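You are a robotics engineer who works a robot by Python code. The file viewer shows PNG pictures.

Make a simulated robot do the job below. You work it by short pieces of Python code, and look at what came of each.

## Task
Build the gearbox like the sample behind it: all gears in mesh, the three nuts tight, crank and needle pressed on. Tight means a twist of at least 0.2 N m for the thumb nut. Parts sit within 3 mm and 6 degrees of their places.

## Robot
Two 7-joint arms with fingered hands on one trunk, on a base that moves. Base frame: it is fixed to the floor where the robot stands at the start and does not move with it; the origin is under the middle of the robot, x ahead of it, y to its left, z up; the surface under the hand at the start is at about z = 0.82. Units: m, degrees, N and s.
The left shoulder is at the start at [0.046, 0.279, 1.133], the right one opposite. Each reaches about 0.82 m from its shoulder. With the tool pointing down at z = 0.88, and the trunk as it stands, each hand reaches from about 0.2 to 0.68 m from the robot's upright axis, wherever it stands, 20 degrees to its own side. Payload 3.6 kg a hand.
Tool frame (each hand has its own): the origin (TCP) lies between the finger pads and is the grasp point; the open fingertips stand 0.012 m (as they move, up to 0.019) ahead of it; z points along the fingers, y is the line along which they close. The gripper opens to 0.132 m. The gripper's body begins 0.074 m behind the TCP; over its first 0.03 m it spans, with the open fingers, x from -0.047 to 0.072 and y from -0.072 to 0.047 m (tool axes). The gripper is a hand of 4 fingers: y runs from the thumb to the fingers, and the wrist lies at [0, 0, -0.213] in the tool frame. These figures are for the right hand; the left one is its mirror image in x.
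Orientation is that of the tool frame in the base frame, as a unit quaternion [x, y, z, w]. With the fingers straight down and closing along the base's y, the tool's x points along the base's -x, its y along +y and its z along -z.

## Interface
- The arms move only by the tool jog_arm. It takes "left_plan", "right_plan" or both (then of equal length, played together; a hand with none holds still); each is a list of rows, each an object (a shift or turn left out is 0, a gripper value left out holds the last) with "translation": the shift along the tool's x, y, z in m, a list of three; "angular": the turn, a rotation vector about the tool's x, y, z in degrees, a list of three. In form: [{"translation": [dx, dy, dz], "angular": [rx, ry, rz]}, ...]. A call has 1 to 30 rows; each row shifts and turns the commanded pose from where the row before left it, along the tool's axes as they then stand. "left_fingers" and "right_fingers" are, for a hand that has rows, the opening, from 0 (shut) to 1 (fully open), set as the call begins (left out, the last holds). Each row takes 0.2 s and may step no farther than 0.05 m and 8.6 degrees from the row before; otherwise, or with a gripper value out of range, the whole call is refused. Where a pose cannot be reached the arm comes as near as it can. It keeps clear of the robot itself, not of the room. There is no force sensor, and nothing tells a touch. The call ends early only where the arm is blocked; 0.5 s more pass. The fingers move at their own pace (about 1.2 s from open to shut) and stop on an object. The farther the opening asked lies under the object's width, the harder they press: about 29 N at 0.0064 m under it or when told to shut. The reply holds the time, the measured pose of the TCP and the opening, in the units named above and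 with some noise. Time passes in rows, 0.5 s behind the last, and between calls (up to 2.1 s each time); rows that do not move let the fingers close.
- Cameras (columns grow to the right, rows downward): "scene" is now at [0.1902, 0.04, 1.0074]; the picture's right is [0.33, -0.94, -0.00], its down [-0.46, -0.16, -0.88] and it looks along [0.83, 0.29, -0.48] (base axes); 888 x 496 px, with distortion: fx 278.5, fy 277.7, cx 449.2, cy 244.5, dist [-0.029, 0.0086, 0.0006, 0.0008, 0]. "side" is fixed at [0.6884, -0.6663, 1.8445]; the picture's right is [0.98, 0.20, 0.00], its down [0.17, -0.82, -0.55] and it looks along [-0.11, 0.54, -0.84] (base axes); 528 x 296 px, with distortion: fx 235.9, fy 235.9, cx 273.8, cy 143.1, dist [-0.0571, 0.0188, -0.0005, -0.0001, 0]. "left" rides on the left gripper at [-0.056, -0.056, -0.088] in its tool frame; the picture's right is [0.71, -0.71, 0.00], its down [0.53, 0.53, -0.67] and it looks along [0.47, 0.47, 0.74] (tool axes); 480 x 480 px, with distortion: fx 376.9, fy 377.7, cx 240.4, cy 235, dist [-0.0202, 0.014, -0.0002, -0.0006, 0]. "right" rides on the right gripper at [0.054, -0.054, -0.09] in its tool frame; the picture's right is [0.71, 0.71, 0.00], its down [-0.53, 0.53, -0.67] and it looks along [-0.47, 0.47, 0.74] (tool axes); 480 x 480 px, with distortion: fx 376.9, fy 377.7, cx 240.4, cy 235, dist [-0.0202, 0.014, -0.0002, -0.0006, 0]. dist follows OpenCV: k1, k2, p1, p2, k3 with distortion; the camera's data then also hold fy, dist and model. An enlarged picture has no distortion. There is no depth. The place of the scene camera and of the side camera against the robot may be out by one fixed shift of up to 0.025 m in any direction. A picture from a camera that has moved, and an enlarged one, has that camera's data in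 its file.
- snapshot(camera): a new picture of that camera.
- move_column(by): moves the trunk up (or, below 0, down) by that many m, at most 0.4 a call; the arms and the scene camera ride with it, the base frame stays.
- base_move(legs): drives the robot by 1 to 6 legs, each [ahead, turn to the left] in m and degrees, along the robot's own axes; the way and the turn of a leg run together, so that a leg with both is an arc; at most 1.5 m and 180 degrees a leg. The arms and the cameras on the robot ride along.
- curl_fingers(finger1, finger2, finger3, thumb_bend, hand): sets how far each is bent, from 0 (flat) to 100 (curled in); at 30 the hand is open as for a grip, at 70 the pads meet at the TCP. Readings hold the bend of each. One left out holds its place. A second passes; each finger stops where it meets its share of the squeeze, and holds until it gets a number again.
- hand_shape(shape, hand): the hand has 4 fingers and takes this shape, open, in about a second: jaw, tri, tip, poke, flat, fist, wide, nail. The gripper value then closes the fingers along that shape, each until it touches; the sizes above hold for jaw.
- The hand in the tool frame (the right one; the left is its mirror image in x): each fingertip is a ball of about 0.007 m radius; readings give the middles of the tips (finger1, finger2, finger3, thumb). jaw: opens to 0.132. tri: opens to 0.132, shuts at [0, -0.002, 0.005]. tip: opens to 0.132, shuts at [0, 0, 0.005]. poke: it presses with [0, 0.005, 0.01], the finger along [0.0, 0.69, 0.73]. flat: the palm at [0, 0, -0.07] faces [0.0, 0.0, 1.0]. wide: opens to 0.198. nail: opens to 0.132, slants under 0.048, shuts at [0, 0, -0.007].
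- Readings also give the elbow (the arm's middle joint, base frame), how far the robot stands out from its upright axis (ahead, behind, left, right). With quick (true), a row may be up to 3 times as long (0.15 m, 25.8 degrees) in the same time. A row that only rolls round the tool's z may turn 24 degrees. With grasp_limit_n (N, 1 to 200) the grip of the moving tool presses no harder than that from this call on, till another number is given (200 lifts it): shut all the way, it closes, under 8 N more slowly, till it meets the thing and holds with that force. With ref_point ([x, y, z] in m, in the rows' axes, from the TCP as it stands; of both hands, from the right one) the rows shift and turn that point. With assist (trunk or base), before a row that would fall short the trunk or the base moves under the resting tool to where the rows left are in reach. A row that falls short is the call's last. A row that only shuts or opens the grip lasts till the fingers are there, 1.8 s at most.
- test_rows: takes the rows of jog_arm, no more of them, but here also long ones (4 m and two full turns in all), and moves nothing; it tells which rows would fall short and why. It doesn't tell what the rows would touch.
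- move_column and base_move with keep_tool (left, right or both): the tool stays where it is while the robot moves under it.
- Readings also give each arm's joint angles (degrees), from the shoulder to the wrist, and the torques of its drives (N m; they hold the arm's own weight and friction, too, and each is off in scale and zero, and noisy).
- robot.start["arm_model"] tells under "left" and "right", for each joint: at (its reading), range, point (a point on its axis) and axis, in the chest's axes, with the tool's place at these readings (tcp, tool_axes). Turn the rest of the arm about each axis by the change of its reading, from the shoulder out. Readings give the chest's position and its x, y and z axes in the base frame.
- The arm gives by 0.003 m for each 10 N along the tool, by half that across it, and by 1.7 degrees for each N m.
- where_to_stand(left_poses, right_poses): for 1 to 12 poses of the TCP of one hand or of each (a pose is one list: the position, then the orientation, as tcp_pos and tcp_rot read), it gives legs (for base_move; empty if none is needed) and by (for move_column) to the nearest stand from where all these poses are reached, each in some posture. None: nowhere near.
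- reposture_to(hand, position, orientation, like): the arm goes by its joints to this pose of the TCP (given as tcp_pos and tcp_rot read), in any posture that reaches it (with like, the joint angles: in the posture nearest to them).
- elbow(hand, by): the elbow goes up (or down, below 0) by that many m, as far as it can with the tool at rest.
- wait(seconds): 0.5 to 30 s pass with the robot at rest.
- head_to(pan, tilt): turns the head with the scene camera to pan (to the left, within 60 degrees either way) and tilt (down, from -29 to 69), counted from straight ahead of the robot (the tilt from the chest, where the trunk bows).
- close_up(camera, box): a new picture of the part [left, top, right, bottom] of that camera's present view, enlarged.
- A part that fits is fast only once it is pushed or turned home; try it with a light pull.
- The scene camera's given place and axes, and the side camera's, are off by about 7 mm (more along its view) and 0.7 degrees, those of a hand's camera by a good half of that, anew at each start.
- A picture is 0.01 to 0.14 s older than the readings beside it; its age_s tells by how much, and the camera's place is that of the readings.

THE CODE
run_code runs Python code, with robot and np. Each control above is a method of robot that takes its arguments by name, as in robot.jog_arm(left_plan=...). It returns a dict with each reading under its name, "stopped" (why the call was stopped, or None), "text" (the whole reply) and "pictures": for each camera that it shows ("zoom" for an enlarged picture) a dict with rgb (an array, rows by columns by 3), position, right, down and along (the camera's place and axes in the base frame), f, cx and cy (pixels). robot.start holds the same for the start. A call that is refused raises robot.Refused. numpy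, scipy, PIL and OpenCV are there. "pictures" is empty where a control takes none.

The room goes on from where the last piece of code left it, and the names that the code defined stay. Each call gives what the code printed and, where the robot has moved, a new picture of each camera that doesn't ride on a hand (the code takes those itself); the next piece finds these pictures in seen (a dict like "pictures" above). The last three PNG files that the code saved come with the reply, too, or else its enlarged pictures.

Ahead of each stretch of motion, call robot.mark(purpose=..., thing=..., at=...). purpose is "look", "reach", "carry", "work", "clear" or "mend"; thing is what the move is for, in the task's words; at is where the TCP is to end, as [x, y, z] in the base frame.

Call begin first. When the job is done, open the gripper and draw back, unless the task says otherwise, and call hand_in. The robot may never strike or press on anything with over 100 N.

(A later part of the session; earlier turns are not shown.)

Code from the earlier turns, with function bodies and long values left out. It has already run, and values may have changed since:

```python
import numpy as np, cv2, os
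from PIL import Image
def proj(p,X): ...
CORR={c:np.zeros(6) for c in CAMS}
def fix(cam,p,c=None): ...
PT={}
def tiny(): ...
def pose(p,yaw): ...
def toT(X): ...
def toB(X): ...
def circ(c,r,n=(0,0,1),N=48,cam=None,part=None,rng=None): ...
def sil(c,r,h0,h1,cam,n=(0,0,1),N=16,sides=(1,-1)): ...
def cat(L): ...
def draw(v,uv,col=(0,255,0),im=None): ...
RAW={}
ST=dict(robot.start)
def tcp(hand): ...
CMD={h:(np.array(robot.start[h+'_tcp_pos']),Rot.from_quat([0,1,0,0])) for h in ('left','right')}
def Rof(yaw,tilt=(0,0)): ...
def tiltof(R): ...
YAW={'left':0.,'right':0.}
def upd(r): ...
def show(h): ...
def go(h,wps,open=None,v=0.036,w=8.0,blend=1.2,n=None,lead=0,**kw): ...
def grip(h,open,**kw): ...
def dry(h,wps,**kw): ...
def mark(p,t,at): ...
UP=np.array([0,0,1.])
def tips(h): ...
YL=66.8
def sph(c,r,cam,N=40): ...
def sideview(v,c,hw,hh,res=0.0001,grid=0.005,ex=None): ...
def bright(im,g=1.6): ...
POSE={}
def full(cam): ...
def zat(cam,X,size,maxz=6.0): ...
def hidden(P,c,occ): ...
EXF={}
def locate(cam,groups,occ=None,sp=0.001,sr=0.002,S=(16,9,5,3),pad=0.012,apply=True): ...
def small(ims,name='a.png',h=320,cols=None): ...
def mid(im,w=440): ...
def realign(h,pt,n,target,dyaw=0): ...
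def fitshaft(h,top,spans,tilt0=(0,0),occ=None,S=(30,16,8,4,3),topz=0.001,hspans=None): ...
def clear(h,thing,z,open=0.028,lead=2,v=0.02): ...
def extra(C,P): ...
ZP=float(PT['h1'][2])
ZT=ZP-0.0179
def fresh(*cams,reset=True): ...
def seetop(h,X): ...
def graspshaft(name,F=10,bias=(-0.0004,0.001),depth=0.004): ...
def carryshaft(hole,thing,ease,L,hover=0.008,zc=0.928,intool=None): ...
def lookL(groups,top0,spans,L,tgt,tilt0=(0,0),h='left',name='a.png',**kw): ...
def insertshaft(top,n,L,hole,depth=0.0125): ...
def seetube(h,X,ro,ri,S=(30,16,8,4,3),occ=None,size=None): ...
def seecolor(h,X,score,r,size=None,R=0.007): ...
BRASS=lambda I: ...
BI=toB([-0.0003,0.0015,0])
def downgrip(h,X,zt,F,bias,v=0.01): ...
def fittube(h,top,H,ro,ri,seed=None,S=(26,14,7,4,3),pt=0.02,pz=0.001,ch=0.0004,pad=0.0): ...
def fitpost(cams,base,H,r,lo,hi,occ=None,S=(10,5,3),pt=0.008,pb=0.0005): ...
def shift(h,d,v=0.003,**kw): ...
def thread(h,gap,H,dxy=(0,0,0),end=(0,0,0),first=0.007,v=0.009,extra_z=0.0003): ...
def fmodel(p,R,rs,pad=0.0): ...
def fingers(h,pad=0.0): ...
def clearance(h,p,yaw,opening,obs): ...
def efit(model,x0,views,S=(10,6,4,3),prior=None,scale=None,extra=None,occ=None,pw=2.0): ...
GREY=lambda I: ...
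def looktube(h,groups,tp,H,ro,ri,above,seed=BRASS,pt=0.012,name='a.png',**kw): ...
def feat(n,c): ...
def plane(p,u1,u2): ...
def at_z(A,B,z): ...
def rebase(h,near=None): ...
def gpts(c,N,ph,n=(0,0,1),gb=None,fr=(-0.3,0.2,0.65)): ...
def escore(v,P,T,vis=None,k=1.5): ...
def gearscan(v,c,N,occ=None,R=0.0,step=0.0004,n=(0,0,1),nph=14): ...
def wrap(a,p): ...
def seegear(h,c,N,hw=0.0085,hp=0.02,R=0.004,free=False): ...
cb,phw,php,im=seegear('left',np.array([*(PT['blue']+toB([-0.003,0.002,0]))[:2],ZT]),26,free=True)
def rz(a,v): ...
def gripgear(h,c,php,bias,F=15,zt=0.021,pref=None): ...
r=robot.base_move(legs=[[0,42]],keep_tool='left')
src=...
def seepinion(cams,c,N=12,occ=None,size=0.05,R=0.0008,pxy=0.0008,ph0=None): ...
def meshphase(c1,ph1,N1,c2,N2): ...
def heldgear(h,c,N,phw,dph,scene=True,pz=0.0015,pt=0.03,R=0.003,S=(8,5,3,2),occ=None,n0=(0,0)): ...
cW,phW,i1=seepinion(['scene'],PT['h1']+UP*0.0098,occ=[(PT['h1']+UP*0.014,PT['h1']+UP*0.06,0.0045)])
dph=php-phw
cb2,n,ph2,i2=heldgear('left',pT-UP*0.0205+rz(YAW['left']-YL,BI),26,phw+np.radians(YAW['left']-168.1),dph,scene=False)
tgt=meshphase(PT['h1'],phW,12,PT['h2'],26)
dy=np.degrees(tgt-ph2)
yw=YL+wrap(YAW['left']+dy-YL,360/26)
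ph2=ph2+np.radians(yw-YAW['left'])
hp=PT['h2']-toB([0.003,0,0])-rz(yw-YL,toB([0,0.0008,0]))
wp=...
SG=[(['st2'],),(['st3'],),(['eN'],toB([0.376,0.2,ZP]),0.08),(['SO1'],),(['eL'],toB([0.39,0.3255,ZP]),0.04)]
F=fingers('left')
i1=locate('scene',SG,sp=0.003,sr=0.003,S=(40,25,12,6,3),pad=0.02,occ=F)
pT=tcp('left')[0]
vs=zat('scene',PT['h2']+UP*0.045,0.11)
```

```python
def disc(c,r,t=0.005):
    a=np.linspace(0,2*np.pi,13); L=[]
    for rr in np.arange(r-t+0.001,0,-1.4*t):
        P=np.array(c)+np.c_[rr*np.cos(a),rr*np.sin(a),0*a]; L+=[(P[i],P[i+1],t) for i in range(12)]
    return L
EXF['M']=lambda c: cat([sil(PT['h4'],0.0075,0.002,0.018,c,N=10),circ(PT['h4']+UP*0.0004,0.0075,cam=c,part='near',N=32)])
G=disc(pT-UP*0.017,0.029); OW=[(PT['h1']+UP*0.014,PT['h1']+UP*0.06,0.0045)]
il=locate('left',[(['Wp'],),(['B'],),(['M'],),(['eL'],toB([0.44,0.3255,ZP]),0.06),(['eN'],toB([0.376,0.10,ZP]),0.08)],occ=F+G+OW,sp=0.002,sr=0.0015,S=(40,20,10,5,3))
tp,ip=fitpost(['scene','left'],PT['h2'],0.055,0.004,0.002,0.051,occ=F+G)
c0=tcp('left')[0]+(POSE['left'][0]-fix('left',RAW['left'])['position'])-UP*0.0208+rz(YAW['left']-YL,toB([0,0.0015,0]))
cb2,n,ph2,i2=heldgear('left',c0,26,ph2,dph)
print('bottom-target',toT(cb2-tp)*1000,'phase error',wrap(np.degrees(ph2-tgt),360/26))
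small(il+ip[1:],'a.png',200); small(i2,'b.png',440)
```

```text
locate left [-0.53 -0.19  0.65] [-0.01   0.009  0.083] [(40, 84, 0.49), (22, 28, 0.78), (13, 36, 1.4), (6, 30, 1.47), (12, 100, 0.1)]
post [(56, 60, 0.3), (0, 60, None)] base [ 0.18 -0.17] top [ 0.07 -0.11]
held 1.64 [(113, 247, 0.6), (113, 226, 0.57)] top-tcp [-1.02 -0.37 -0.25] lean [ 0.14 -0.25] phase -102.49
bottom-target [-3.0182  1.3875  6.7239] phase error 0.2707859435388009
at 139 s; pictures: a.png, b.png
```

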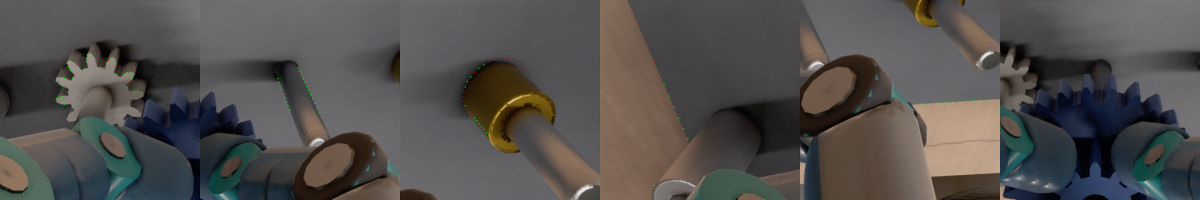

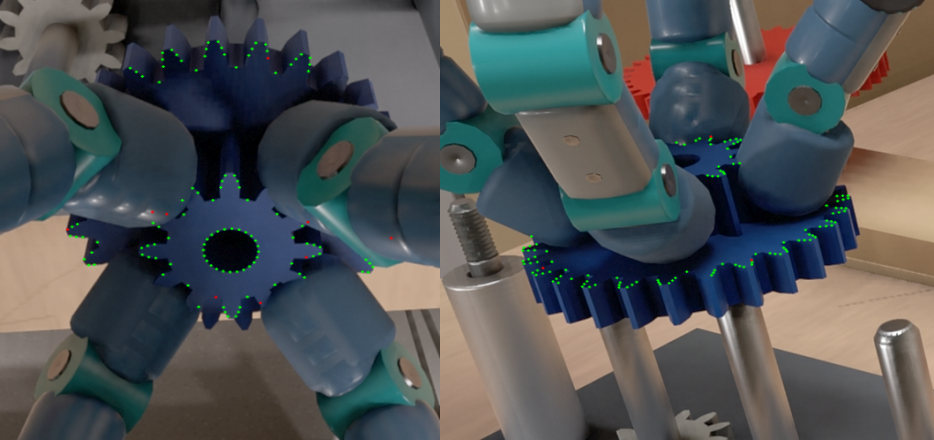

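```python
pos,yw,tl=realign('left',cb2,UP,tp+UP*0.002,dyaw=-0.25); go('left',[(pos,yw,tl,0.003)])
def lookgear(h,groups,c0,N,ph,dph,tp,tgt,occ=[],sp=0.0015,n0=(0,0)):
    fresh('scene',h); F=fingers(h); G=disc(c0+UP*0.004,0.001*(N+3))
    locate('scene',SG,sp=0.003,sr=0.003,S=(40,25,12,6,3),pad=0.02,occ=F+G)
    il=locate(h,groups,occ=F+G+occ,sp=sp,sr=0.0015,S=(30,16,8,5,3))
    c,n,ph,i2=heldgear(h,c0,N,ph,dph,n0=n0)
    print('bottom-target',(toT(c-tp)*1000).round(2),'phase error %.2f'%wrap(np.degrees(ph-tgt),360/N))
    vs=zat('scene',c,0.075); small(i2+[bright(sideview(vs,tp+UP*0.003,0.001*(N+6),0.02,0.000125))],'b.png',300)
    return c,n,ph,il
LG=[(['Wp'],),(['B'],),(['M'],),(['eN'],toB([0.376,0.10,ZP]),0.08)]
cb2,n,ph2,il=lookgear('left',LG,tp+UP*0.002,26,ph2,dph,tp,tgt,OW)
```

```text
left t 139.8 T [0.4281 0.2297 0.916 ] yaw 62.1 err mm [-0.1  1.3 -0.6] deg [-0.08  0.35  0.05] w 0.0262 q [47.9, 87.8, -44.9, 139.3, -88.9, 86.6, 22.6]
locate scene [ 4.58  0.87 -0.31] [-0.06   0.039 -0.002] [(25, 28, 0.14), (28, 28, 0.2), (74, 100, 0.07), (27, 28, 0.31), (19, 30, 0.21)]
locate left [-0.44 -0.55  1.57] [-0.01   0.021  0.047] [(39, 84, 0.51), (16, 28, 0.36), (7, 36, 3.86), (11, 100, 0.23)]
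Traceback (most recent call last):
  File "code68", line 12, in <module>
    cb2,n,ph2,il=lookgear('left',LG,tp+UP*0.002,26,ph2,dph,tp,tgt,OW)
                 ~~~~~~~~^^^^^^^^^^^^^^^^^^^^^^^^^^^^^^^^^^^^^^^^^^^^
  File "code68", line 7, in lookgear
    c,n,ph,i2=heldgear(h,c0,N,ph,dph,n0=n0)
              ~~~~~~~~^^^^^^^^^^^^^^^^^^^^^
ValueError: operands could not be broadcast together with shapes (227,2) (226,2)
at 140 s; pictures: scene, side, 577_zoom.png, 578_zoom.png, 579_zoom.png
```

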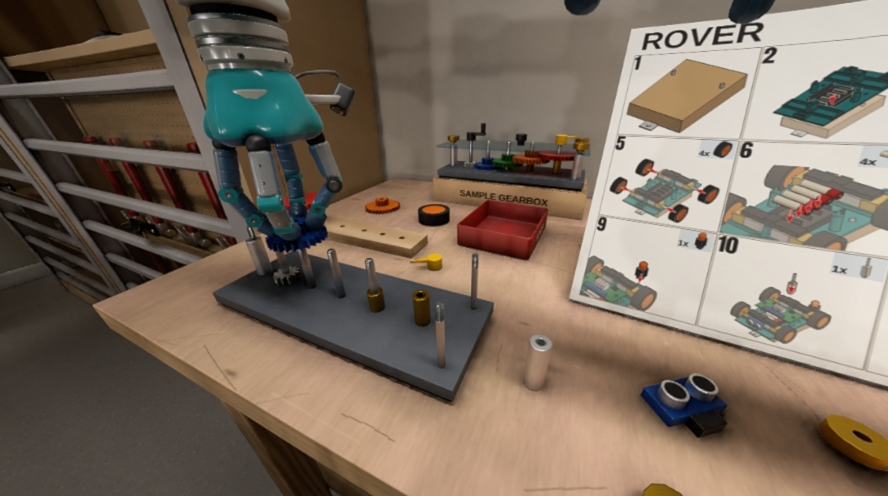

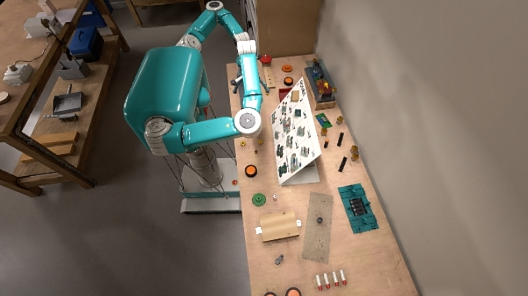

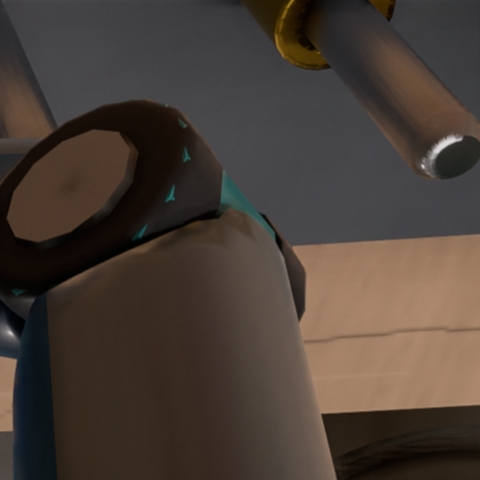

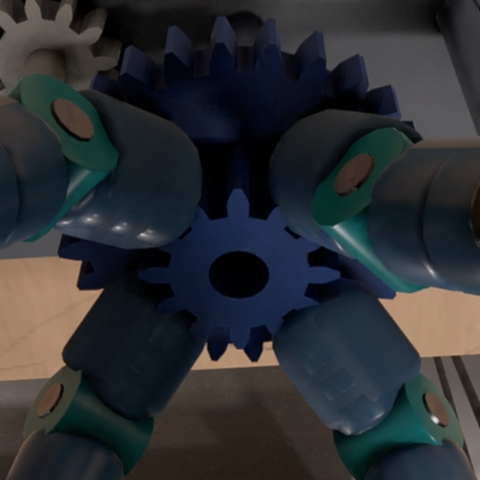

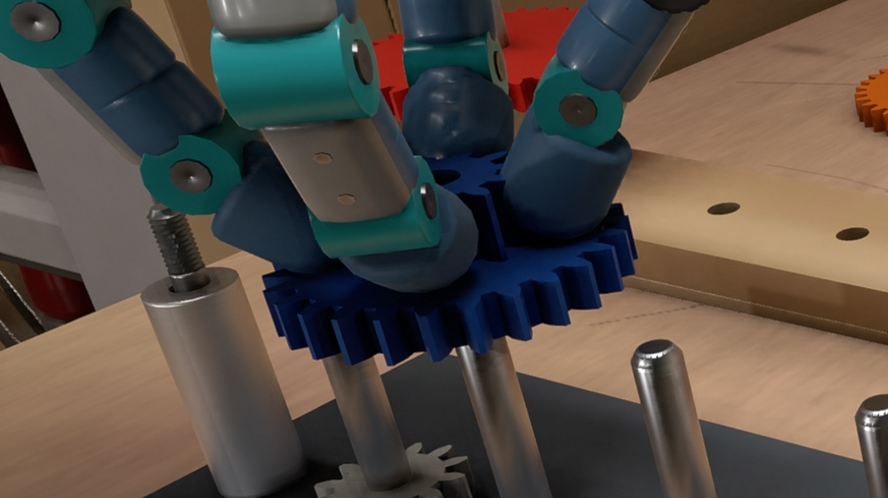

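```python
src=open('lib17.py').read().replace("d=np.array(v['position'])-t;","d=np.array(v['position'])-top;"); open('lib17.py','w').write(src); exec(src)
LG=[(['Wp'],),(['B'],),(['eN'],toB([0.376,0.10,ZP]),0.08)]
cb2,n,ph2,il=lookgear('left',LG,tp+UP*0.002,26,ph2,dph,tp,tgt,OW)
```

```text
locate scene [ 4.58  0.88 -0.3 ] [-0.061  0.04  -0.003] [(26, 28, 0.13), (28, 28, 0.22), (74, 100, 0.07), (27, 28, 0.31), (19, 30, 0.21)]
locate left [-0.56 -0.57  1.36] [-0.     0.022  0.017] [(37, 84, 0.46), (16, 28, 0.68), (11, 100, 0.12)]
held 1.64 [(116, 247, 0.55), (106, 226, 0.4)] top-tcp [-0.24  0.9   0.08] lean [ 0.16 -0.28] phase -102.52
bottom-target [-0.02  0.16  2.76] phase error 0.24
at 140 s; pictures: b.png
```

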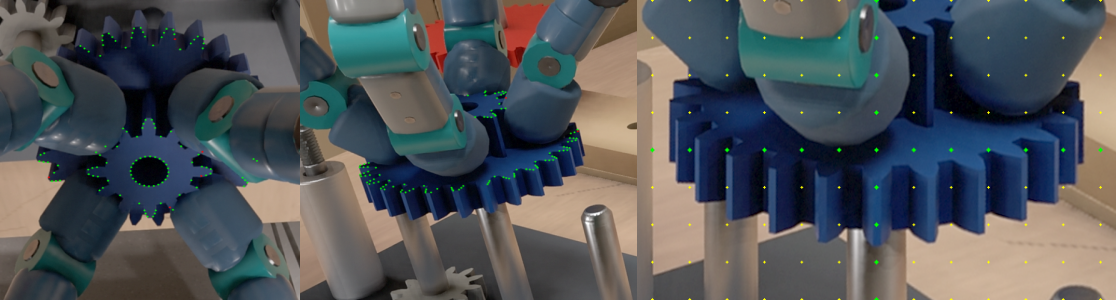

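```python
def gearz(c0,N,ph,occ=[],h='left'):
    fresh('scene'); F=fingers(h); locate('scene',SG,sp=0.003,sr=0.003,S=(40,25,12,6,3),pad=0.02,occ=F+disc(c0+UP*0.004,0.001*(N+3)))
    v=zat('scene',c0+UP*0.008,0.002*(N+2)*0.75+0.015); best=(-1,)
    d=v['position']-c0; d[2]=0; d/=np.linalg.norm(d); k=gpts([0,0,0],N,ph)[0]@d>-0.003
    for dz in np.arange(-0.003,0.0101,0.0004):
        P,T=gpts(c0+UP*(0.008+dz),N,ph); s=escore(v,P[k],T[k],~hidden(P[k],v['position'],F+occ))
        if s>best[0]: best=(s,dz)
    c=c0+UP*(0.008+best[1])
    def model(x,i,v):
        P,T=gpts(c+x[:3],N,x[3]); return P[k],T[k]
    x,q,ims=efit(model,[0,0,0,ph],[v],S=(6,4,2),prior=[.0004,.0004,.002,.03],scale=[1e-3]*3+[.03],occ=F+occ)
    c=c+x[:3]-UP*0.008; print('gear underside over plate %.2f'%((c[2]-ZP)*1000),'expected %.2f'%((c0[2]-ZP)*1000),q,'phase %.2f'%np.degrees(x[3]))
    return c,x[3],ims[0]
p0=CMD['left'][0].copy()
go('left',[(p0-UP*0.0098,None,None,0.002)])
c,ph2,im=gearz(cb2-UP*0.0098,26,ph2)
if c[2]-(cb2[2]-0.0098)<0.002:
    dz=c[2]-ZP-0.013; shift('left',-UP*dz,v=0.009)
    c,ph2,im=gearz(PT['h2']+UP*0.013,26,ph2)
    fresh('left'); v=zat('left',(PT['h1']*0.68+PT['h2']*0.32)+UP*0.013,0.04)
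    cW,phW,i1=seepinion(['scene'],PT['h1']+UP*0.0099,occ=OW+fingers('left')+disc(c+UP*0.004,0.029),ph0=phW)
    print('phase error',wrap(np.degrees(ph2-meshphase(PT['h1'],phW,12,PT['h2'],26)),360/26))
    small([im,bright(v['rgb'],2)],'a.png',400)
else: small([im],'a.png',400)
```

```text
left t 141.9 T [0.4281 0.2297 0.9062] yaw 62.1 err mm [0.4 1.2 1.9] deg [-0.08  0.35  0.05] w 0.0262 q [46.9, 87.2, -45.7, 139.4, -90.6, 86.0, 22.9]
locate scene [ 4.61  0.73 -0.4 ] [-0.052  0.022 -0.001] [(26, 28, 0.17), (28, 28, 0.19), (74, 100, 0.08), (26, 28, 0.36), (17, 30, 0.33)]
gear underside over plate 48.74 expected 47.96 [(78, 98, 0.48)] phase -103.89
left t 143.6 T [0.4281 0.2297 0.8705] yaw 62.1 err mm [-0.5  0.9  0.2] deg [-0.04  0.51 -0.01] w 0.0264 q [43.0, 84.2, -48.9, 138.4, -97.9, 83.9, 23.4]
locate scene [ 4.52  0.73 -0.47] [-0.044  0.008 -0.003] [(26, 28, 0.12), (28, 28, 0.2), (74, 100, 0.04), (8, 28, 0.94), (15, 30, 0.23)]
gear underside over plate 20.37 expected 13.00 [(20, 97, 0.78)] phase -103.27
ring 0 [(7, 84, 0.23)] phase 24.54 dz -0.12
phase error 0.8574924786992604
at 144 s; pictures: scene, side, a.png
```

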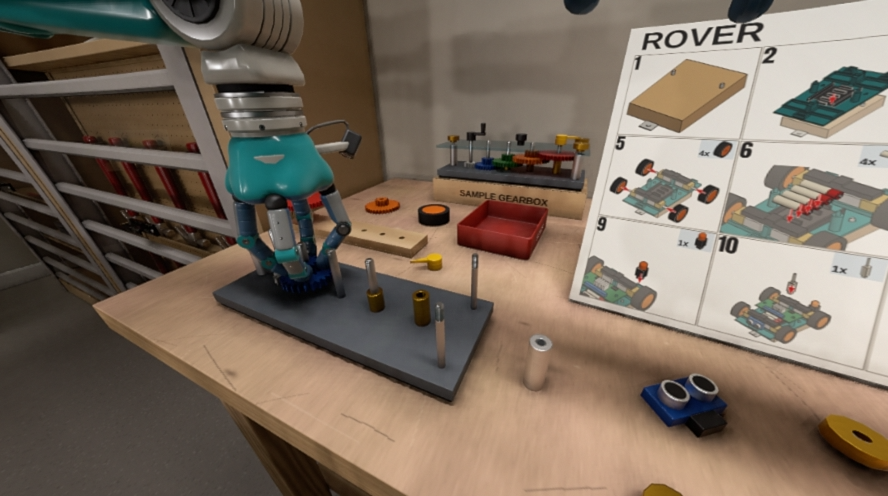

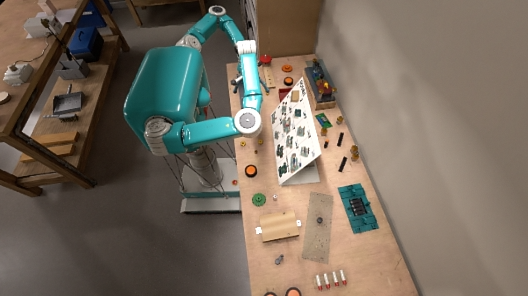

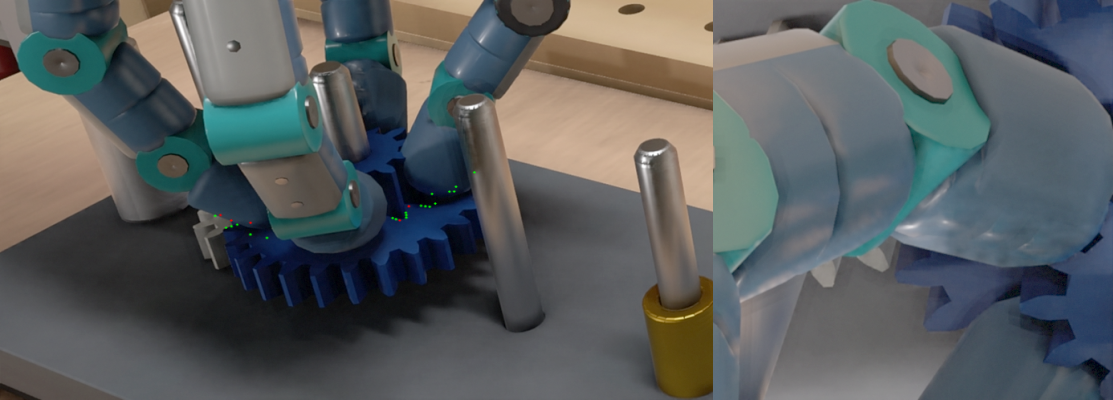

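```python
occ=[(PT['h3'],PT['h3']+UP*0.055,0.0048),(PT['h2']+UP*0.036,PT['h2']+UP*0.055,0.0048)]
c,n,ph2,i2=heldgear('left',PT['h2']+UP*0.0125,26,tgt,dph,occ=occ,R=0.0012)
print(toT(c-PT['h2'])*1000,'phase error',wrap(np.degrees(ph2-tgt),360/26)); small(i2,'a.png',400)
```

```text
held 1.61 [(87, 247, 0.56), (78, 227, 0.74)] top-tcp [ 0.2   0.63 -0.45] lean [-0.33 -1.46] phase 77.49
[ 0.1428 -0.0357 12.5265] phase error 0.24722979146516266
at 144 s; pictures: a.png
```

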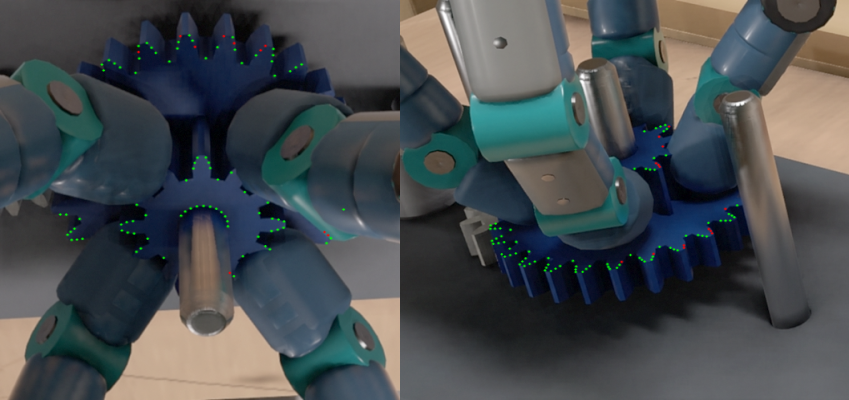

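```python
shift('left',-UP*0.006,v=0.002)
def gearnow(h,c0,N,ph,dph,occ):
    fresh('scene',h); locate('scene',SG,sp=0.003,sr=0.003,S=(40,25,12,6,3),pad=0.02,occ=fingers(h)+disc(c0+UP*0.004,0.001*(N+3)))
    c,n,ph,i2=heldgear(h,c0,N,ph,dph,occ=occ,R=0.0012,pz=0.003,S=(14,8,5,3,2)); print('underside %.2f'%((c[2]-ZP)*1000)); return c,n,ph,i2
SG=[(['st2'],),(['st3'],),(['eN'],toB([0.376,0.2,ZP]),0.08),(['eL'],toB([0.39,0.3255,ZP]),0.04)]
c,n,ph2,i2=gearnow('left',PT['h2']+UP*0.0068,26,ph2,dph,occ)
if c[2]-ZP<0.008:
    shift('left',-UP*(c[2]-ZP+0.0003),v=0.002)
    c,n,ph2,i2=gearnow('left',PT['h2']+UP*0.0004,26,ph2,dph,occ)
small(i2,'a.png',400)
```

```text
left t 145.1 T [0.4281 0.2297 0.8645] yaw 62.1 err mm [-1.6  1.9  0.2] deg [0.08 0.31 0.15] w 0.0264 q [42.2, 83.9, -49.4, 138.2, -99.1, 83.4, 23.3]
locate scene [ 4.48  0.82 -0.53] [-0.045  0.005 -0.017] [(26, 28, 0.16), (28, 28, 0.26), (74, 100, 0.03), (15, 30, 0.12)]
held 1.64 [(77, 247, 0.7), (78, 227, 0.54)] top-tcp [ 1.25 -0.84 -0.71] lean [ 0.36 -0.97] phase 76.89
underside 6.27
left t 146.6 T [0.4281 0.2297 0.8579] yaw 62.1 err mm [-1.6  1.2  0.6] deg [0.08 0.31 0.15] w 0.0264 q [41.6, 83.3, -49.9, 137.9, -100.3, 83.0, 23.3]
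locate scene [ 4.55  0.72 -0.52] [-0.035  0.02  -0.013] [(26, 28, 0.11), (27, 28, 0.19), (74, 100, 0.03), (16, 30, 0.18)]
held 1.64 [(89, 247, 0.59), (75, 227, 0.67)] top-tcp [ 1.52 -0.32 -0.73] lean [ 0.72 -0.81] phase 76.86
underside 0.05
at 147 s; pictures: scene, side, a.png
```

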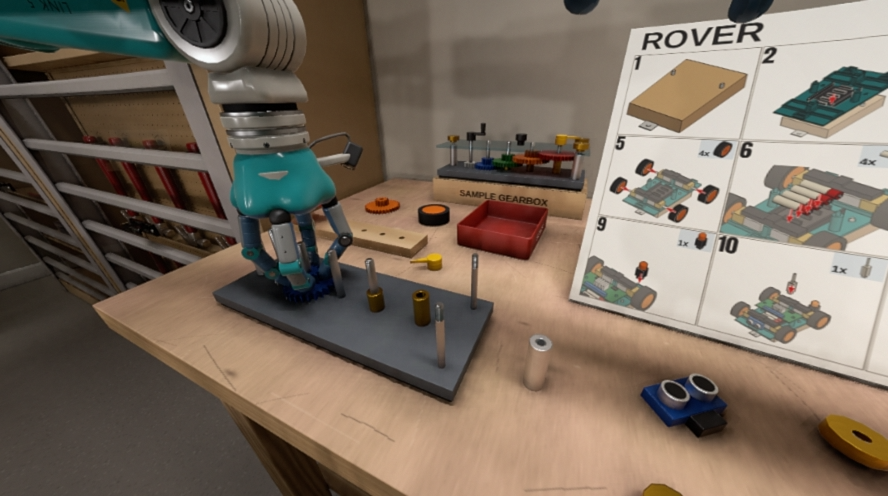

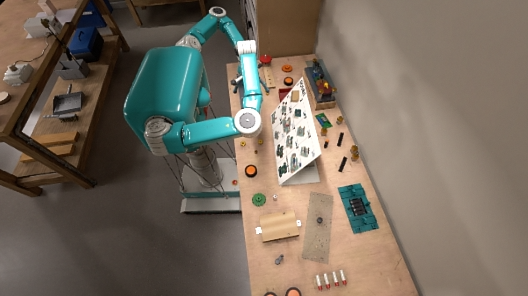

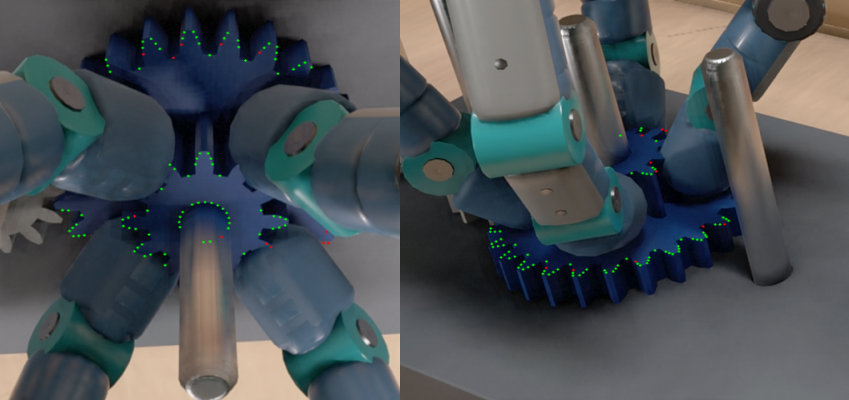

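```python
clear('left','blue gear',0.925,open=0.042,v=0.022)
fresh('left','scene'); vA=zat('left',PT['h2']+UP*0.01+toB([0,0.012,0]),0.1)
locate('scene',SG,sp=0.003,sr=0.003,S=(40,25,12,6,3),pad=0.02,occ=fingers('left'))
vB=zat('scene',PT['h2']+UP*0.015+toB([0,0.012,0]),0.07)
mark('reach','orange gear',[*PT['orange'][:2],ZT+0.021])
hp=PT['orange']-BI
go('left',[(toB([0.50,0.255,0.94]),YL,(0,0),0.034),([*(hp+toB([-0.02,-0.006,0]))[:2],0.925],None,None,0.034),([*hp[:2],ZT+0.07],None,None,0.02)],open=0.046)
fresh('left'); co,phwO,phpO,im=seegear('left',np.array([*PT['orange'][:2],ZT]),34,hw=0.008,R=0.006)
print(toT(co),toT(co-tcp('left')[0])*1000); small([bright(vA['rgb']),mid(bright(vB['rgb']),600),im],'a.png',380)
```

```text
locate scene [ 4.62  0.96 -0.37] [-0.052  0.075 -0.013] [(25, 28, 0.18), (28, 28, 0.19), (74, 100, 0.04), (22, 30, 0.25)]
left t 152.6 T [0.7035 0.3365 0.8898] yaw 66.8 err mm [-1.4  0.4  0.6] deg [-0.16  0.03  0.2 ] w 0.0462 q [64.9, 62.3, -53.3, 60.7, -97.5, 91.6, -26.2]
gear 2.35 1.91 [(264, 346, 0.48)] hw 7.98 gb 0.74 wheel 3.28 pinion 17.40
[0.7044 0.3395 0.8198] [  2.0546   2.1538 -70.5741]
at 153 s; pictures: scene, side, a.png
```

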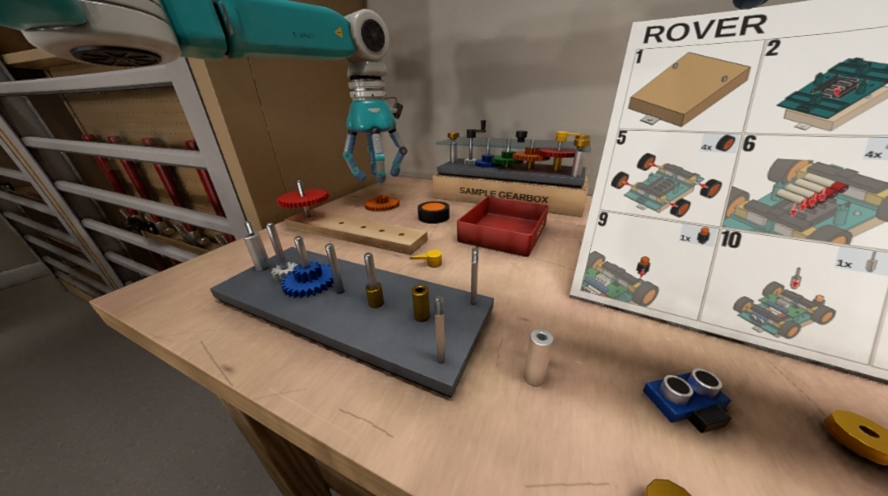

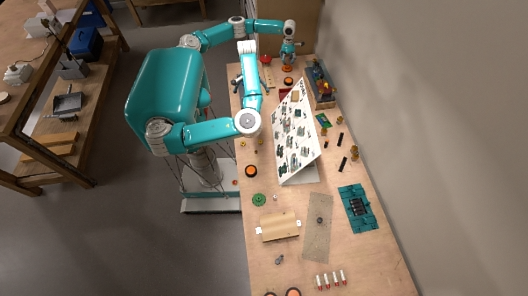

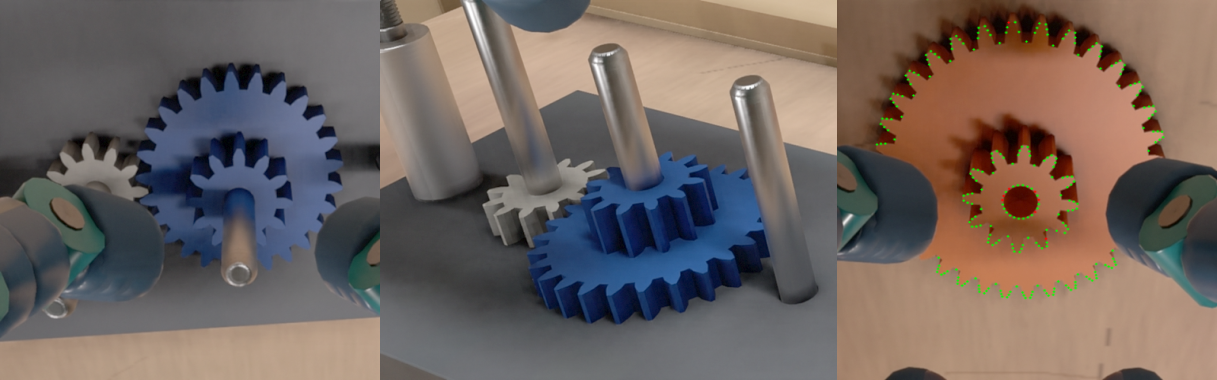

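```python
gripgear('left',co,phpO,BI,zt=0.022,pref=YL); ywO=YAW['left']; dphO=phpO-phwO
fresh('left'); va=zat('left',co+UP*0.014,0.085)
mark('carry','orange gear',PT['h4']+UP*0.042)
p0=CMD['left'][0].copy()
go('left',[(p0+UP*0.012,None,None,0.006),(p0+UP*0.085+toB([-0.015,-0.005,0]),None,None,0.025),(toB([0.55,0.27,0.975]),ywO-12,None,0.03)])
fresh('left'); pT=tcp('left')[0]
c,n,phO,i2=heldgear('left',pT-UP*0.022+rz(YAW['left']-YL,BI),34,phwO+np.radians(YAW['left']-ywO),dphO,scene=False); phO_rel=phO-np.radians(YAW['left'])
small([bright(va['rgb'])]+i2,'a.png',340)
print(dry('right',[(toB([0.42,-0.22,0.93]),66.8,(0,0)),([*PT['spS'][:2],ZT+0.013],)]))
```

```text
left t 155.8 T [0.7057 0.3371 0.8413] yaw 62.3 err mm [ 0.2  0.4 -0.3] deg [ 0.02 -0.26  0.22] w 0.0218 q [61.8, 59.1, -54.8, 57.2, -99.0, 86.1, -32.2]
[[-0.0173, -0.0008, 0.0045], [0.0002, 0.0169, 0.0049], [0.0165, -0.0003, 0.0054], [0.0, -0.0171, 0.005]]
left t 158.9 T [0.55  0.27  0.975] yaw 50.3 err mm [-0.6  1.5  0.1] deg [-0.15  0.31  0.12] w 0.0218 q [60.2, 82.7, -45.2, 110.5, -83.5, 97.4, -10.4]
held 1.57 [(147, 308, 0.5)] top-tcp [-0.39  0.31 -1.7 ] lean [ 0.33 -0.06] phase -8.63
every row is in reach
at 159 s; pictures: scene, side, a.png
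```

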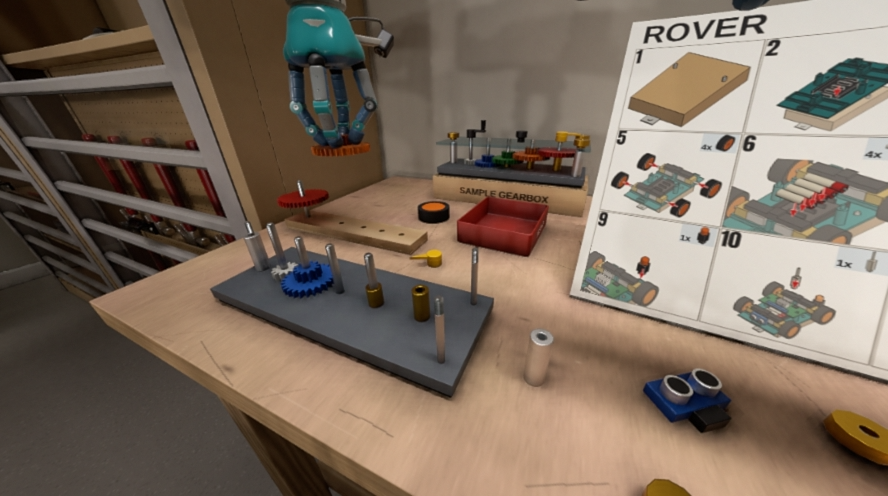

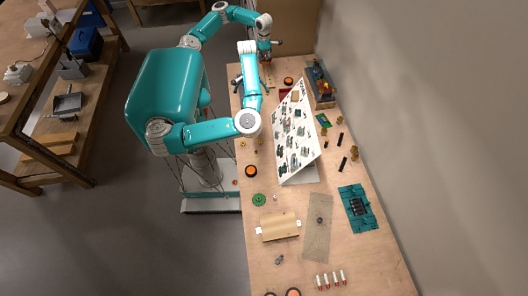

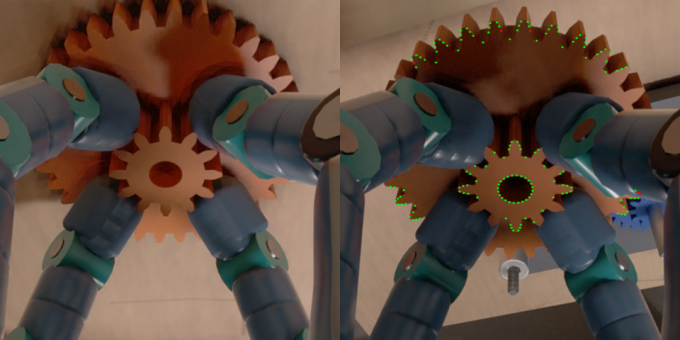

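```python
mark('reach','short spacer',[*PT['spS'][:2],ZT+0.013])
r=robot.head_to(pan=-5,tilt=31); upd(r)
YR=66.8
go('right',[([*(PT['spS']+toB([0,0.02,0]))[:2],0.92],YR,(0,0),0.034),([*PT['spS'][:2],ZT+0.045],None,None,0.018)],open=0.03)
fresh('right','scene'); pT=tcp('right')[0]
v=zat('right',pT-UP*0.012,0.07); im=bright(v['rgb'])
for t in tips('right'): im=draw(v,proj(v,sph(t,0.0083,v)),im=im)
X0=np.array([*PT['spS'][:2],ZT+0.01]); im=draw(v,proj(v,circ(X0,0.0075)[0]),(255,0,0),im=im)
vs=zat('scene',pT-UP*0.015,0.09)
small([im,bright(sideview(vs,np.array([*pT[:2],ZT+0.025]),0.045,0.035,0.000146))],'a.png',480); print(pT[2]-ZT,ST['right_fingertips'])
```

```text
right t 164.2 T [ 0.4183 -0.2514  0.8648] yaw 66.8 err mm [ 0.  -0.3 -0.9] deg [-0.16  0.03  0.2 ] w 0.0302 q [71.2, 48.1, -69.6, 120.9, 80.2, -89.8, -57.7]
0.044074093017441474 [[0.0212, -0.0004, 0.0053], [-0.0002, 0.0217, 0.0047], [-0.021, 0.0005, 0.0051], [0.0008, -0.0217, 0.0048]]
at 164 s; pictures: scene, side, a.png
```

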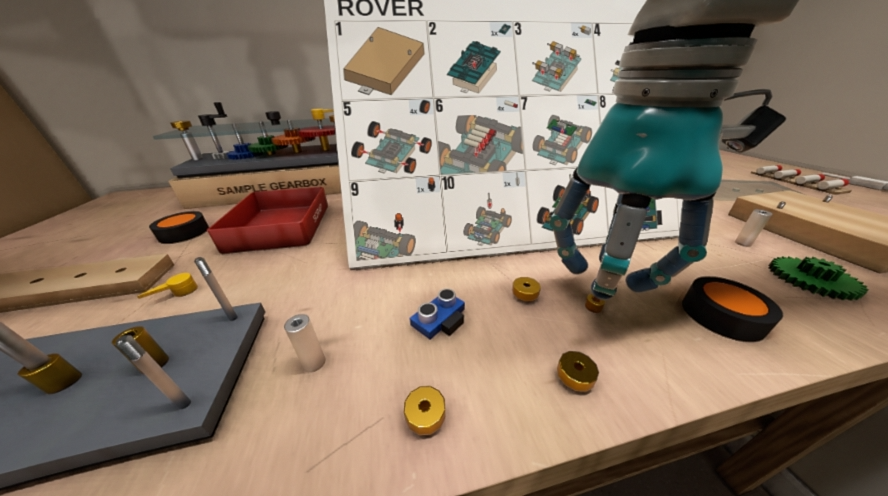

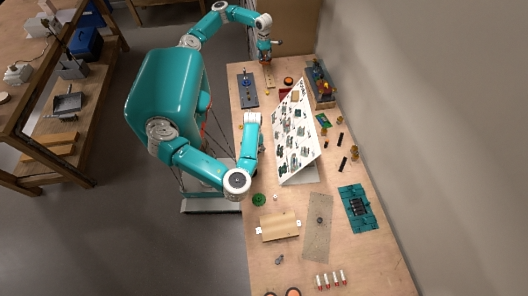

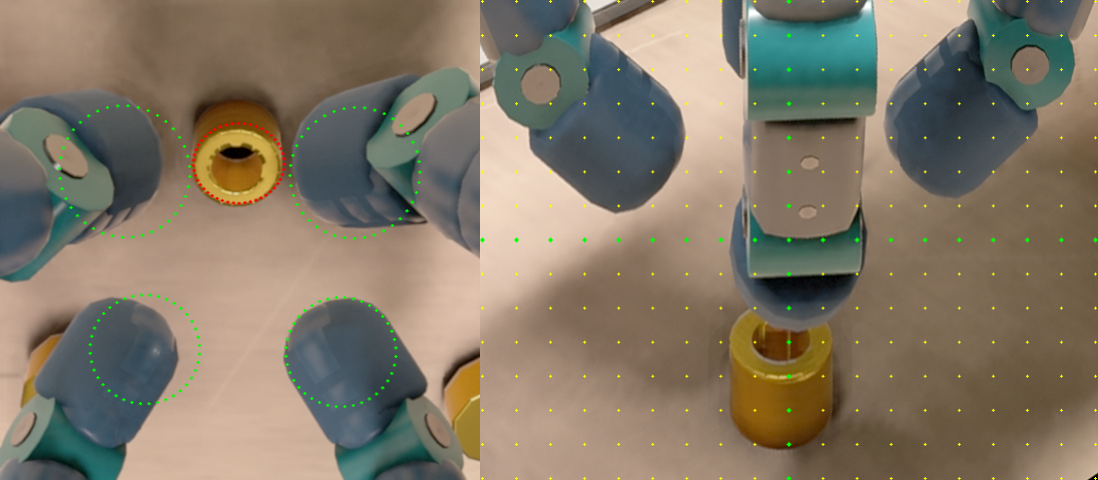

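```python
CORR['right']=CORR['right']+np.array([0.0016,-0.0008,0,0,0,0]); fresh('right')
X1=seecolor('right',X0,BRASS,0.0075); X,q,im=seetube('right',X1,0.0073,0.0043,S=(10,5,3)); pT=tcp('right')[0]; print(q,toT(X-pT)*1000)
d=np.array([X[0],X[1],ZT+0.0135])-pT; p0=CMD['right'][0].copy()
go('right',[(p0+d*[1,1,0.4],None,None,0.01),(p0+d,None,None,0.006)])
fresh('right','scene'); pT=tcp('right')[0]; v=zat('right',pT-UP*0.005,0.06); vs=zat('scene',pT-UP*0.002,0.07)
small([bright(v['rgb']),bright(sideview(vs,np.array([*X[:2],ZT+0.01]),0.04,0.025,0.000125))],'a.png',400); print(pT[2]-ZT,ST['right_fingertips'])
```

```text
[(48, 72, 0.93)] [ -1.1705   0.3762 -34.0741]
right t 166.1 T [ 0.4171 -0.2511  0.8343] yaw 66.8 err mm [-0.3 -1.9  2.2] deg [-0.16  0.03  0.2 ] w 0.0302 q [68.5, 47.1, -72.0, 120.1, 76.2, -87.8, -57.9]
0.016674093017441494 [[0.0212, -0.0004, 0.0053], [-0.0002, 0.0217, 0.0047], [-0.021, 0.0005, 0.0051], [0.0008, -0.0217, 0.0048]]
at 166 s; pictures: scene, side, a.png
```

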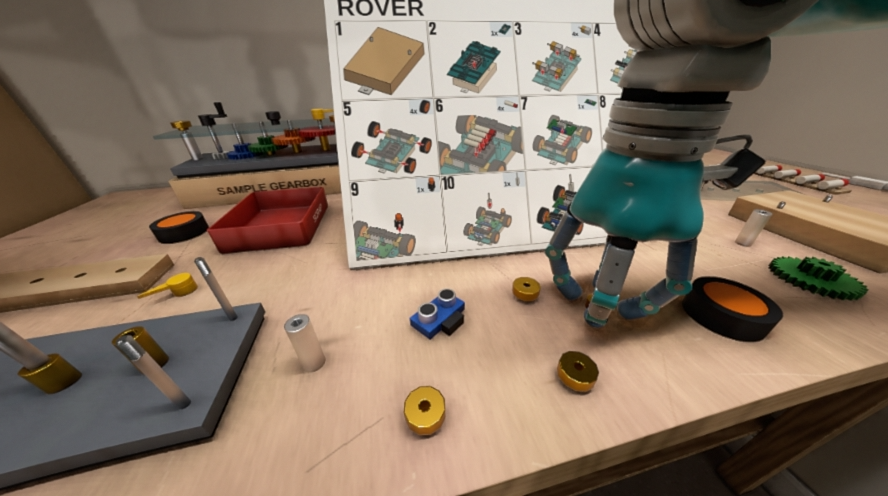

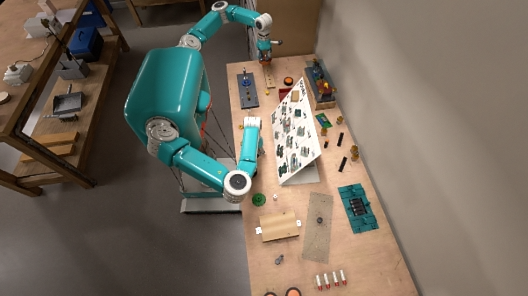

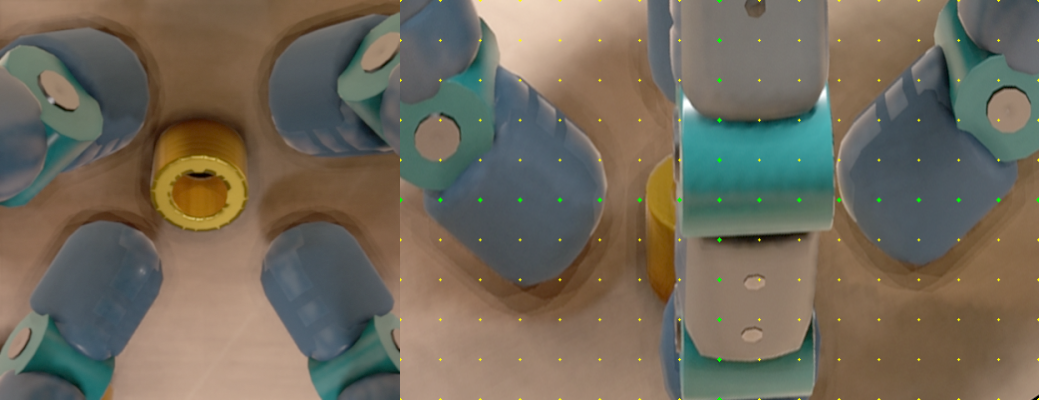

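```python
shift('right',toB([0.0013,0.0014,-0.0026]),v=0.002)
grip('right',0,grasp_limit_n=8); print(ST['right_fingertips'])
fresh('right'); pT=tcp('right')[0]; va=zat('right',pT-UP*0.005,0.05)
mark('carry','short spacer',PT['h3']+UP*0.022)
p0=CMD['right'][0].copy()
go('right',[(p0+UP*0.012,None,None,0.005),(p0+UP*0.06,None,None,0.025),(toB([0.41,-0.17,0.955]),YR-20,None,0.03)])
fresh('right','scene'); pT=tcp('right')[0]; v=zat('right',pT-UP*0.005,0.05); vs=zat('scene',pT-UP*0.002,0.05)
small([bright(va['rgb']),bright(v['rgb']),bright(sideview(vs,pT-UP*0.005,0.025,0.02,0.000125))],'a.png',320)
```

```text
right t 167.2 T [ 0.4184 -0.2497  0.8317] yaw 66.8 err mm [-0.9  0.3  1.3] deg [-0.16  0.03  0.2 ] w 0.0302 q [68.3, 46.7, -72.2, 119.6, 75.7, -87.6, -58.0]
right t 168.5 T [ 0.4184 -0.2497  0.8317] yaw 66.8 err mm [-1.1 -0.   1.3] deg [-0.16  0.03  0.2 ] w 0.0115 q [68.3, 46.7, -72.2, 119.6, 75.7, -87.6, -58.0]
[[0.0112, 0.0003, 0.0057], [0.0, 0.0102, 0.0057], [-0.0121, 0.0, 0.0053], [-0.0001, -0.0123, 0.0048]]
right t 171.2 T [ 0.41  -0.17   0.955] yaw 46.8 err mm [ 0.2 -0.8 -0.1] deg [-0.3   0.12 -0.03] w 0.0116 q [84.1, 35.9, -63.4, 117.2, 91.9, -98.0, -26.1]
at 171 s; pictures: scene, side, a.png
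```

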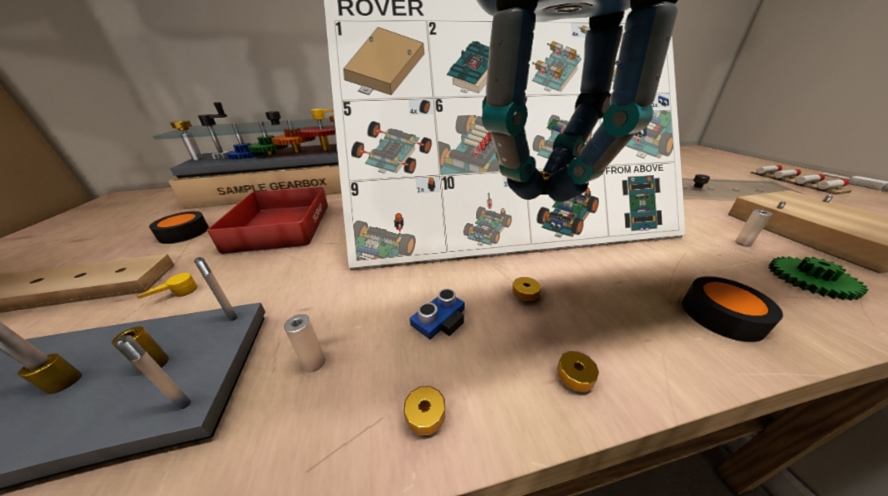

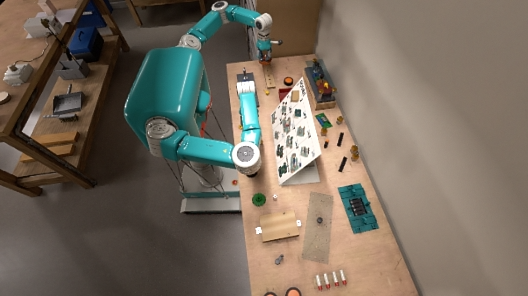

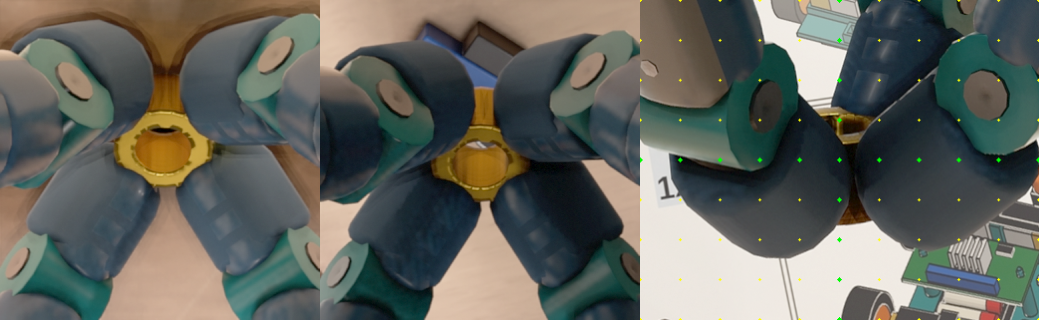

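```python
h0=ST['robot x, y, heading'][2]
r=robot.base_move(legs=[[0,26.5]]); upd(r); print({k:ST[k] for k in ['robot x, y, heading','stopped']}, [k for k in r if 'short' in k]); print(toT([*ST['robot x, y, heading'][:2],0]))
dh=ST['robot x, y, heading'][2]-h0
def ride(h,dh):
    p,R=tcp(h); YAW[h]+=dh; tl=rz(dh,[*tiltof(CMD[h][1]),0])[:2]; CMD[h]=(p.copy(),Rof(YAW[h],tl)); show(h)
ride('left',dh); ride('right',dh)
hp=PT['h3'].copy()
wp=[([*(hp+toB([0,-0.03,0]))[:2],0.94],YR,(0,0),0.03),([*hp[:2],0.93],None,None,0.012),([*hp[:2],ZP+0.055+0.007+0.0135],None,None,0.008)]
t=dry('right',wp+[([*hp[:2],ZP+0.02],)]); print(t)
if t.startswith('every'):
    go('right',wp)
    fresh('right','scene'); Image.fromarray(bright(RAW['right']['rgb'])).save('a.png')
    SG=[(['st2'],),(['st3'],),(['eN'],toB([0.376,0.2,ZP]),0.08),(['SO1'],),(['eR'],toB([0.41,0.0417,ZP]),0.06)]
    i1=locate('scene',SG,sp=0.004,sr=0.004,S=(60,40,25,12,6,3),pad=0.025,occ=fingers('right')); small([mid(i,500) for i in i1],'b.png',200)
```

```text
{'robot x, y, heading': [0.105, -0.0354, 40.3], 'stopped': None} []
[ 0.0843 -0.0719  0.    ]
left t 173.6 T [0.3562 0.4265 0.9758] yaw 77.6 err mm [0. 0. 0.] deg [ 0.09  0.07 -0.1 ] w 0.0222 q [59.9, 82.7, -45.3, 110.8, -84.0, 96.9, -10.2]
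right t 173.6 T [ 0.4338 -0.0303  0.9569] yaw 74.1 err mm [0. 0. 0.] deg [-0.18 -0.14 -0.27] w 0.0111 q [84.1, 36.0, -63.4, 117.2, 91.9, -97.9, -26.2]
right hand would fall short: row 11 (row 11: the arm would meet the robot's body; short by 0.006 m and 0.0 degrees; the last pose is in reach with the trunk moved by -0.25 m; with assist the robot looks for a place from which the rows are in reach)
at 174 s; pictures: scene, side
```

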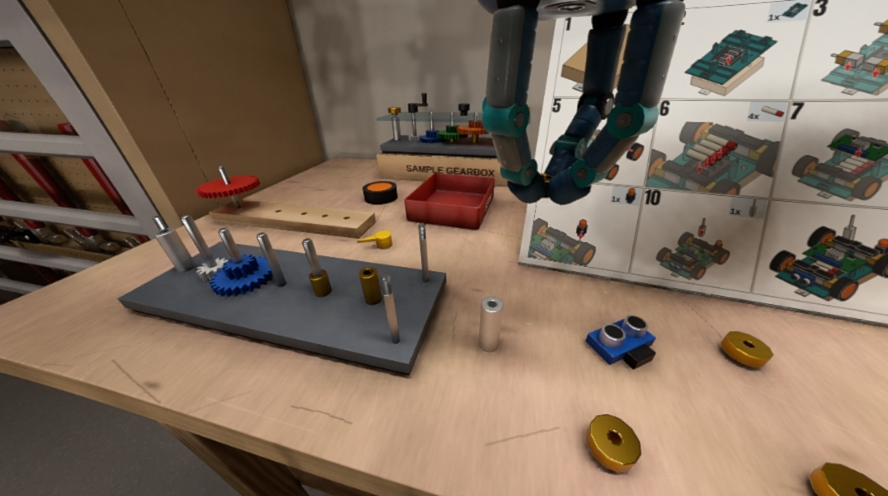

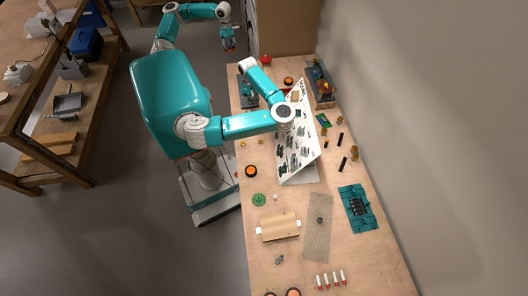

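```python
print(toT(ST['right_elbow']),ST['right_joint angles'],ST['stands out'])
for z in (0.02,0.025,0.031,0.04,0.05):
    print(z,dry('right',wp+[([*hp[:2],ZP+z],None,None,0.005)])[:150])
print(dry('left',[(toB([0.5,0.4,0.95]),YL),(PT['shR']-UP*0.004,)]))
r=robot.where_to_stand(right_poses=[pose(PT['h3']+UP*0.02,YR),pose(PT['green'],YR)],left_poses=[pose(PT['shR'],YL),pose(PT['h5']+UP*0.06,YL)]); print(r['text'])
tiny()
```

```text
[ 0.531  -0.2967  1.1313] [84.1, 36.0, -63.4, 117.2, 91.9, -97.9, -26.2] [0.522, 0.258, 0.626, 0.413]
0.02 right hand would fall short: row 11, 22 (row 11: the arm would meet the robot's body; short by 0.008 m and 0.0 degrees; the last pose is in reach with
0.025 right hand would fall short: row 11, 22 (row 11: the arm would meet the robot's body; short by 0.008 m and 0.0 degrees; the last pose is in reach with
0.031 right hand would fall short: row 11 (row 11: the arm would meet the robot's body; short by 0.008 m and 0.0 degrees; the last pose is in reach with the
0.04 right hand would fall short: row 11 (row 11: the arm would meet the robot's body; short by 0.008 m and 0.0 degrees; the last pose is in reach with the
0.05 right hand would fall short: row 11 (row 11: the arm would meet the robot's body; short by 0.008 m and 0.0 degrees; the last pose is in reach with the
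every row is in reach
legs: [[0.0, -90.0], [-0.15, 0.0], [0.0, 75.0]]
by: -0.1
at 174 s; pictures: scene, side, t.png
```

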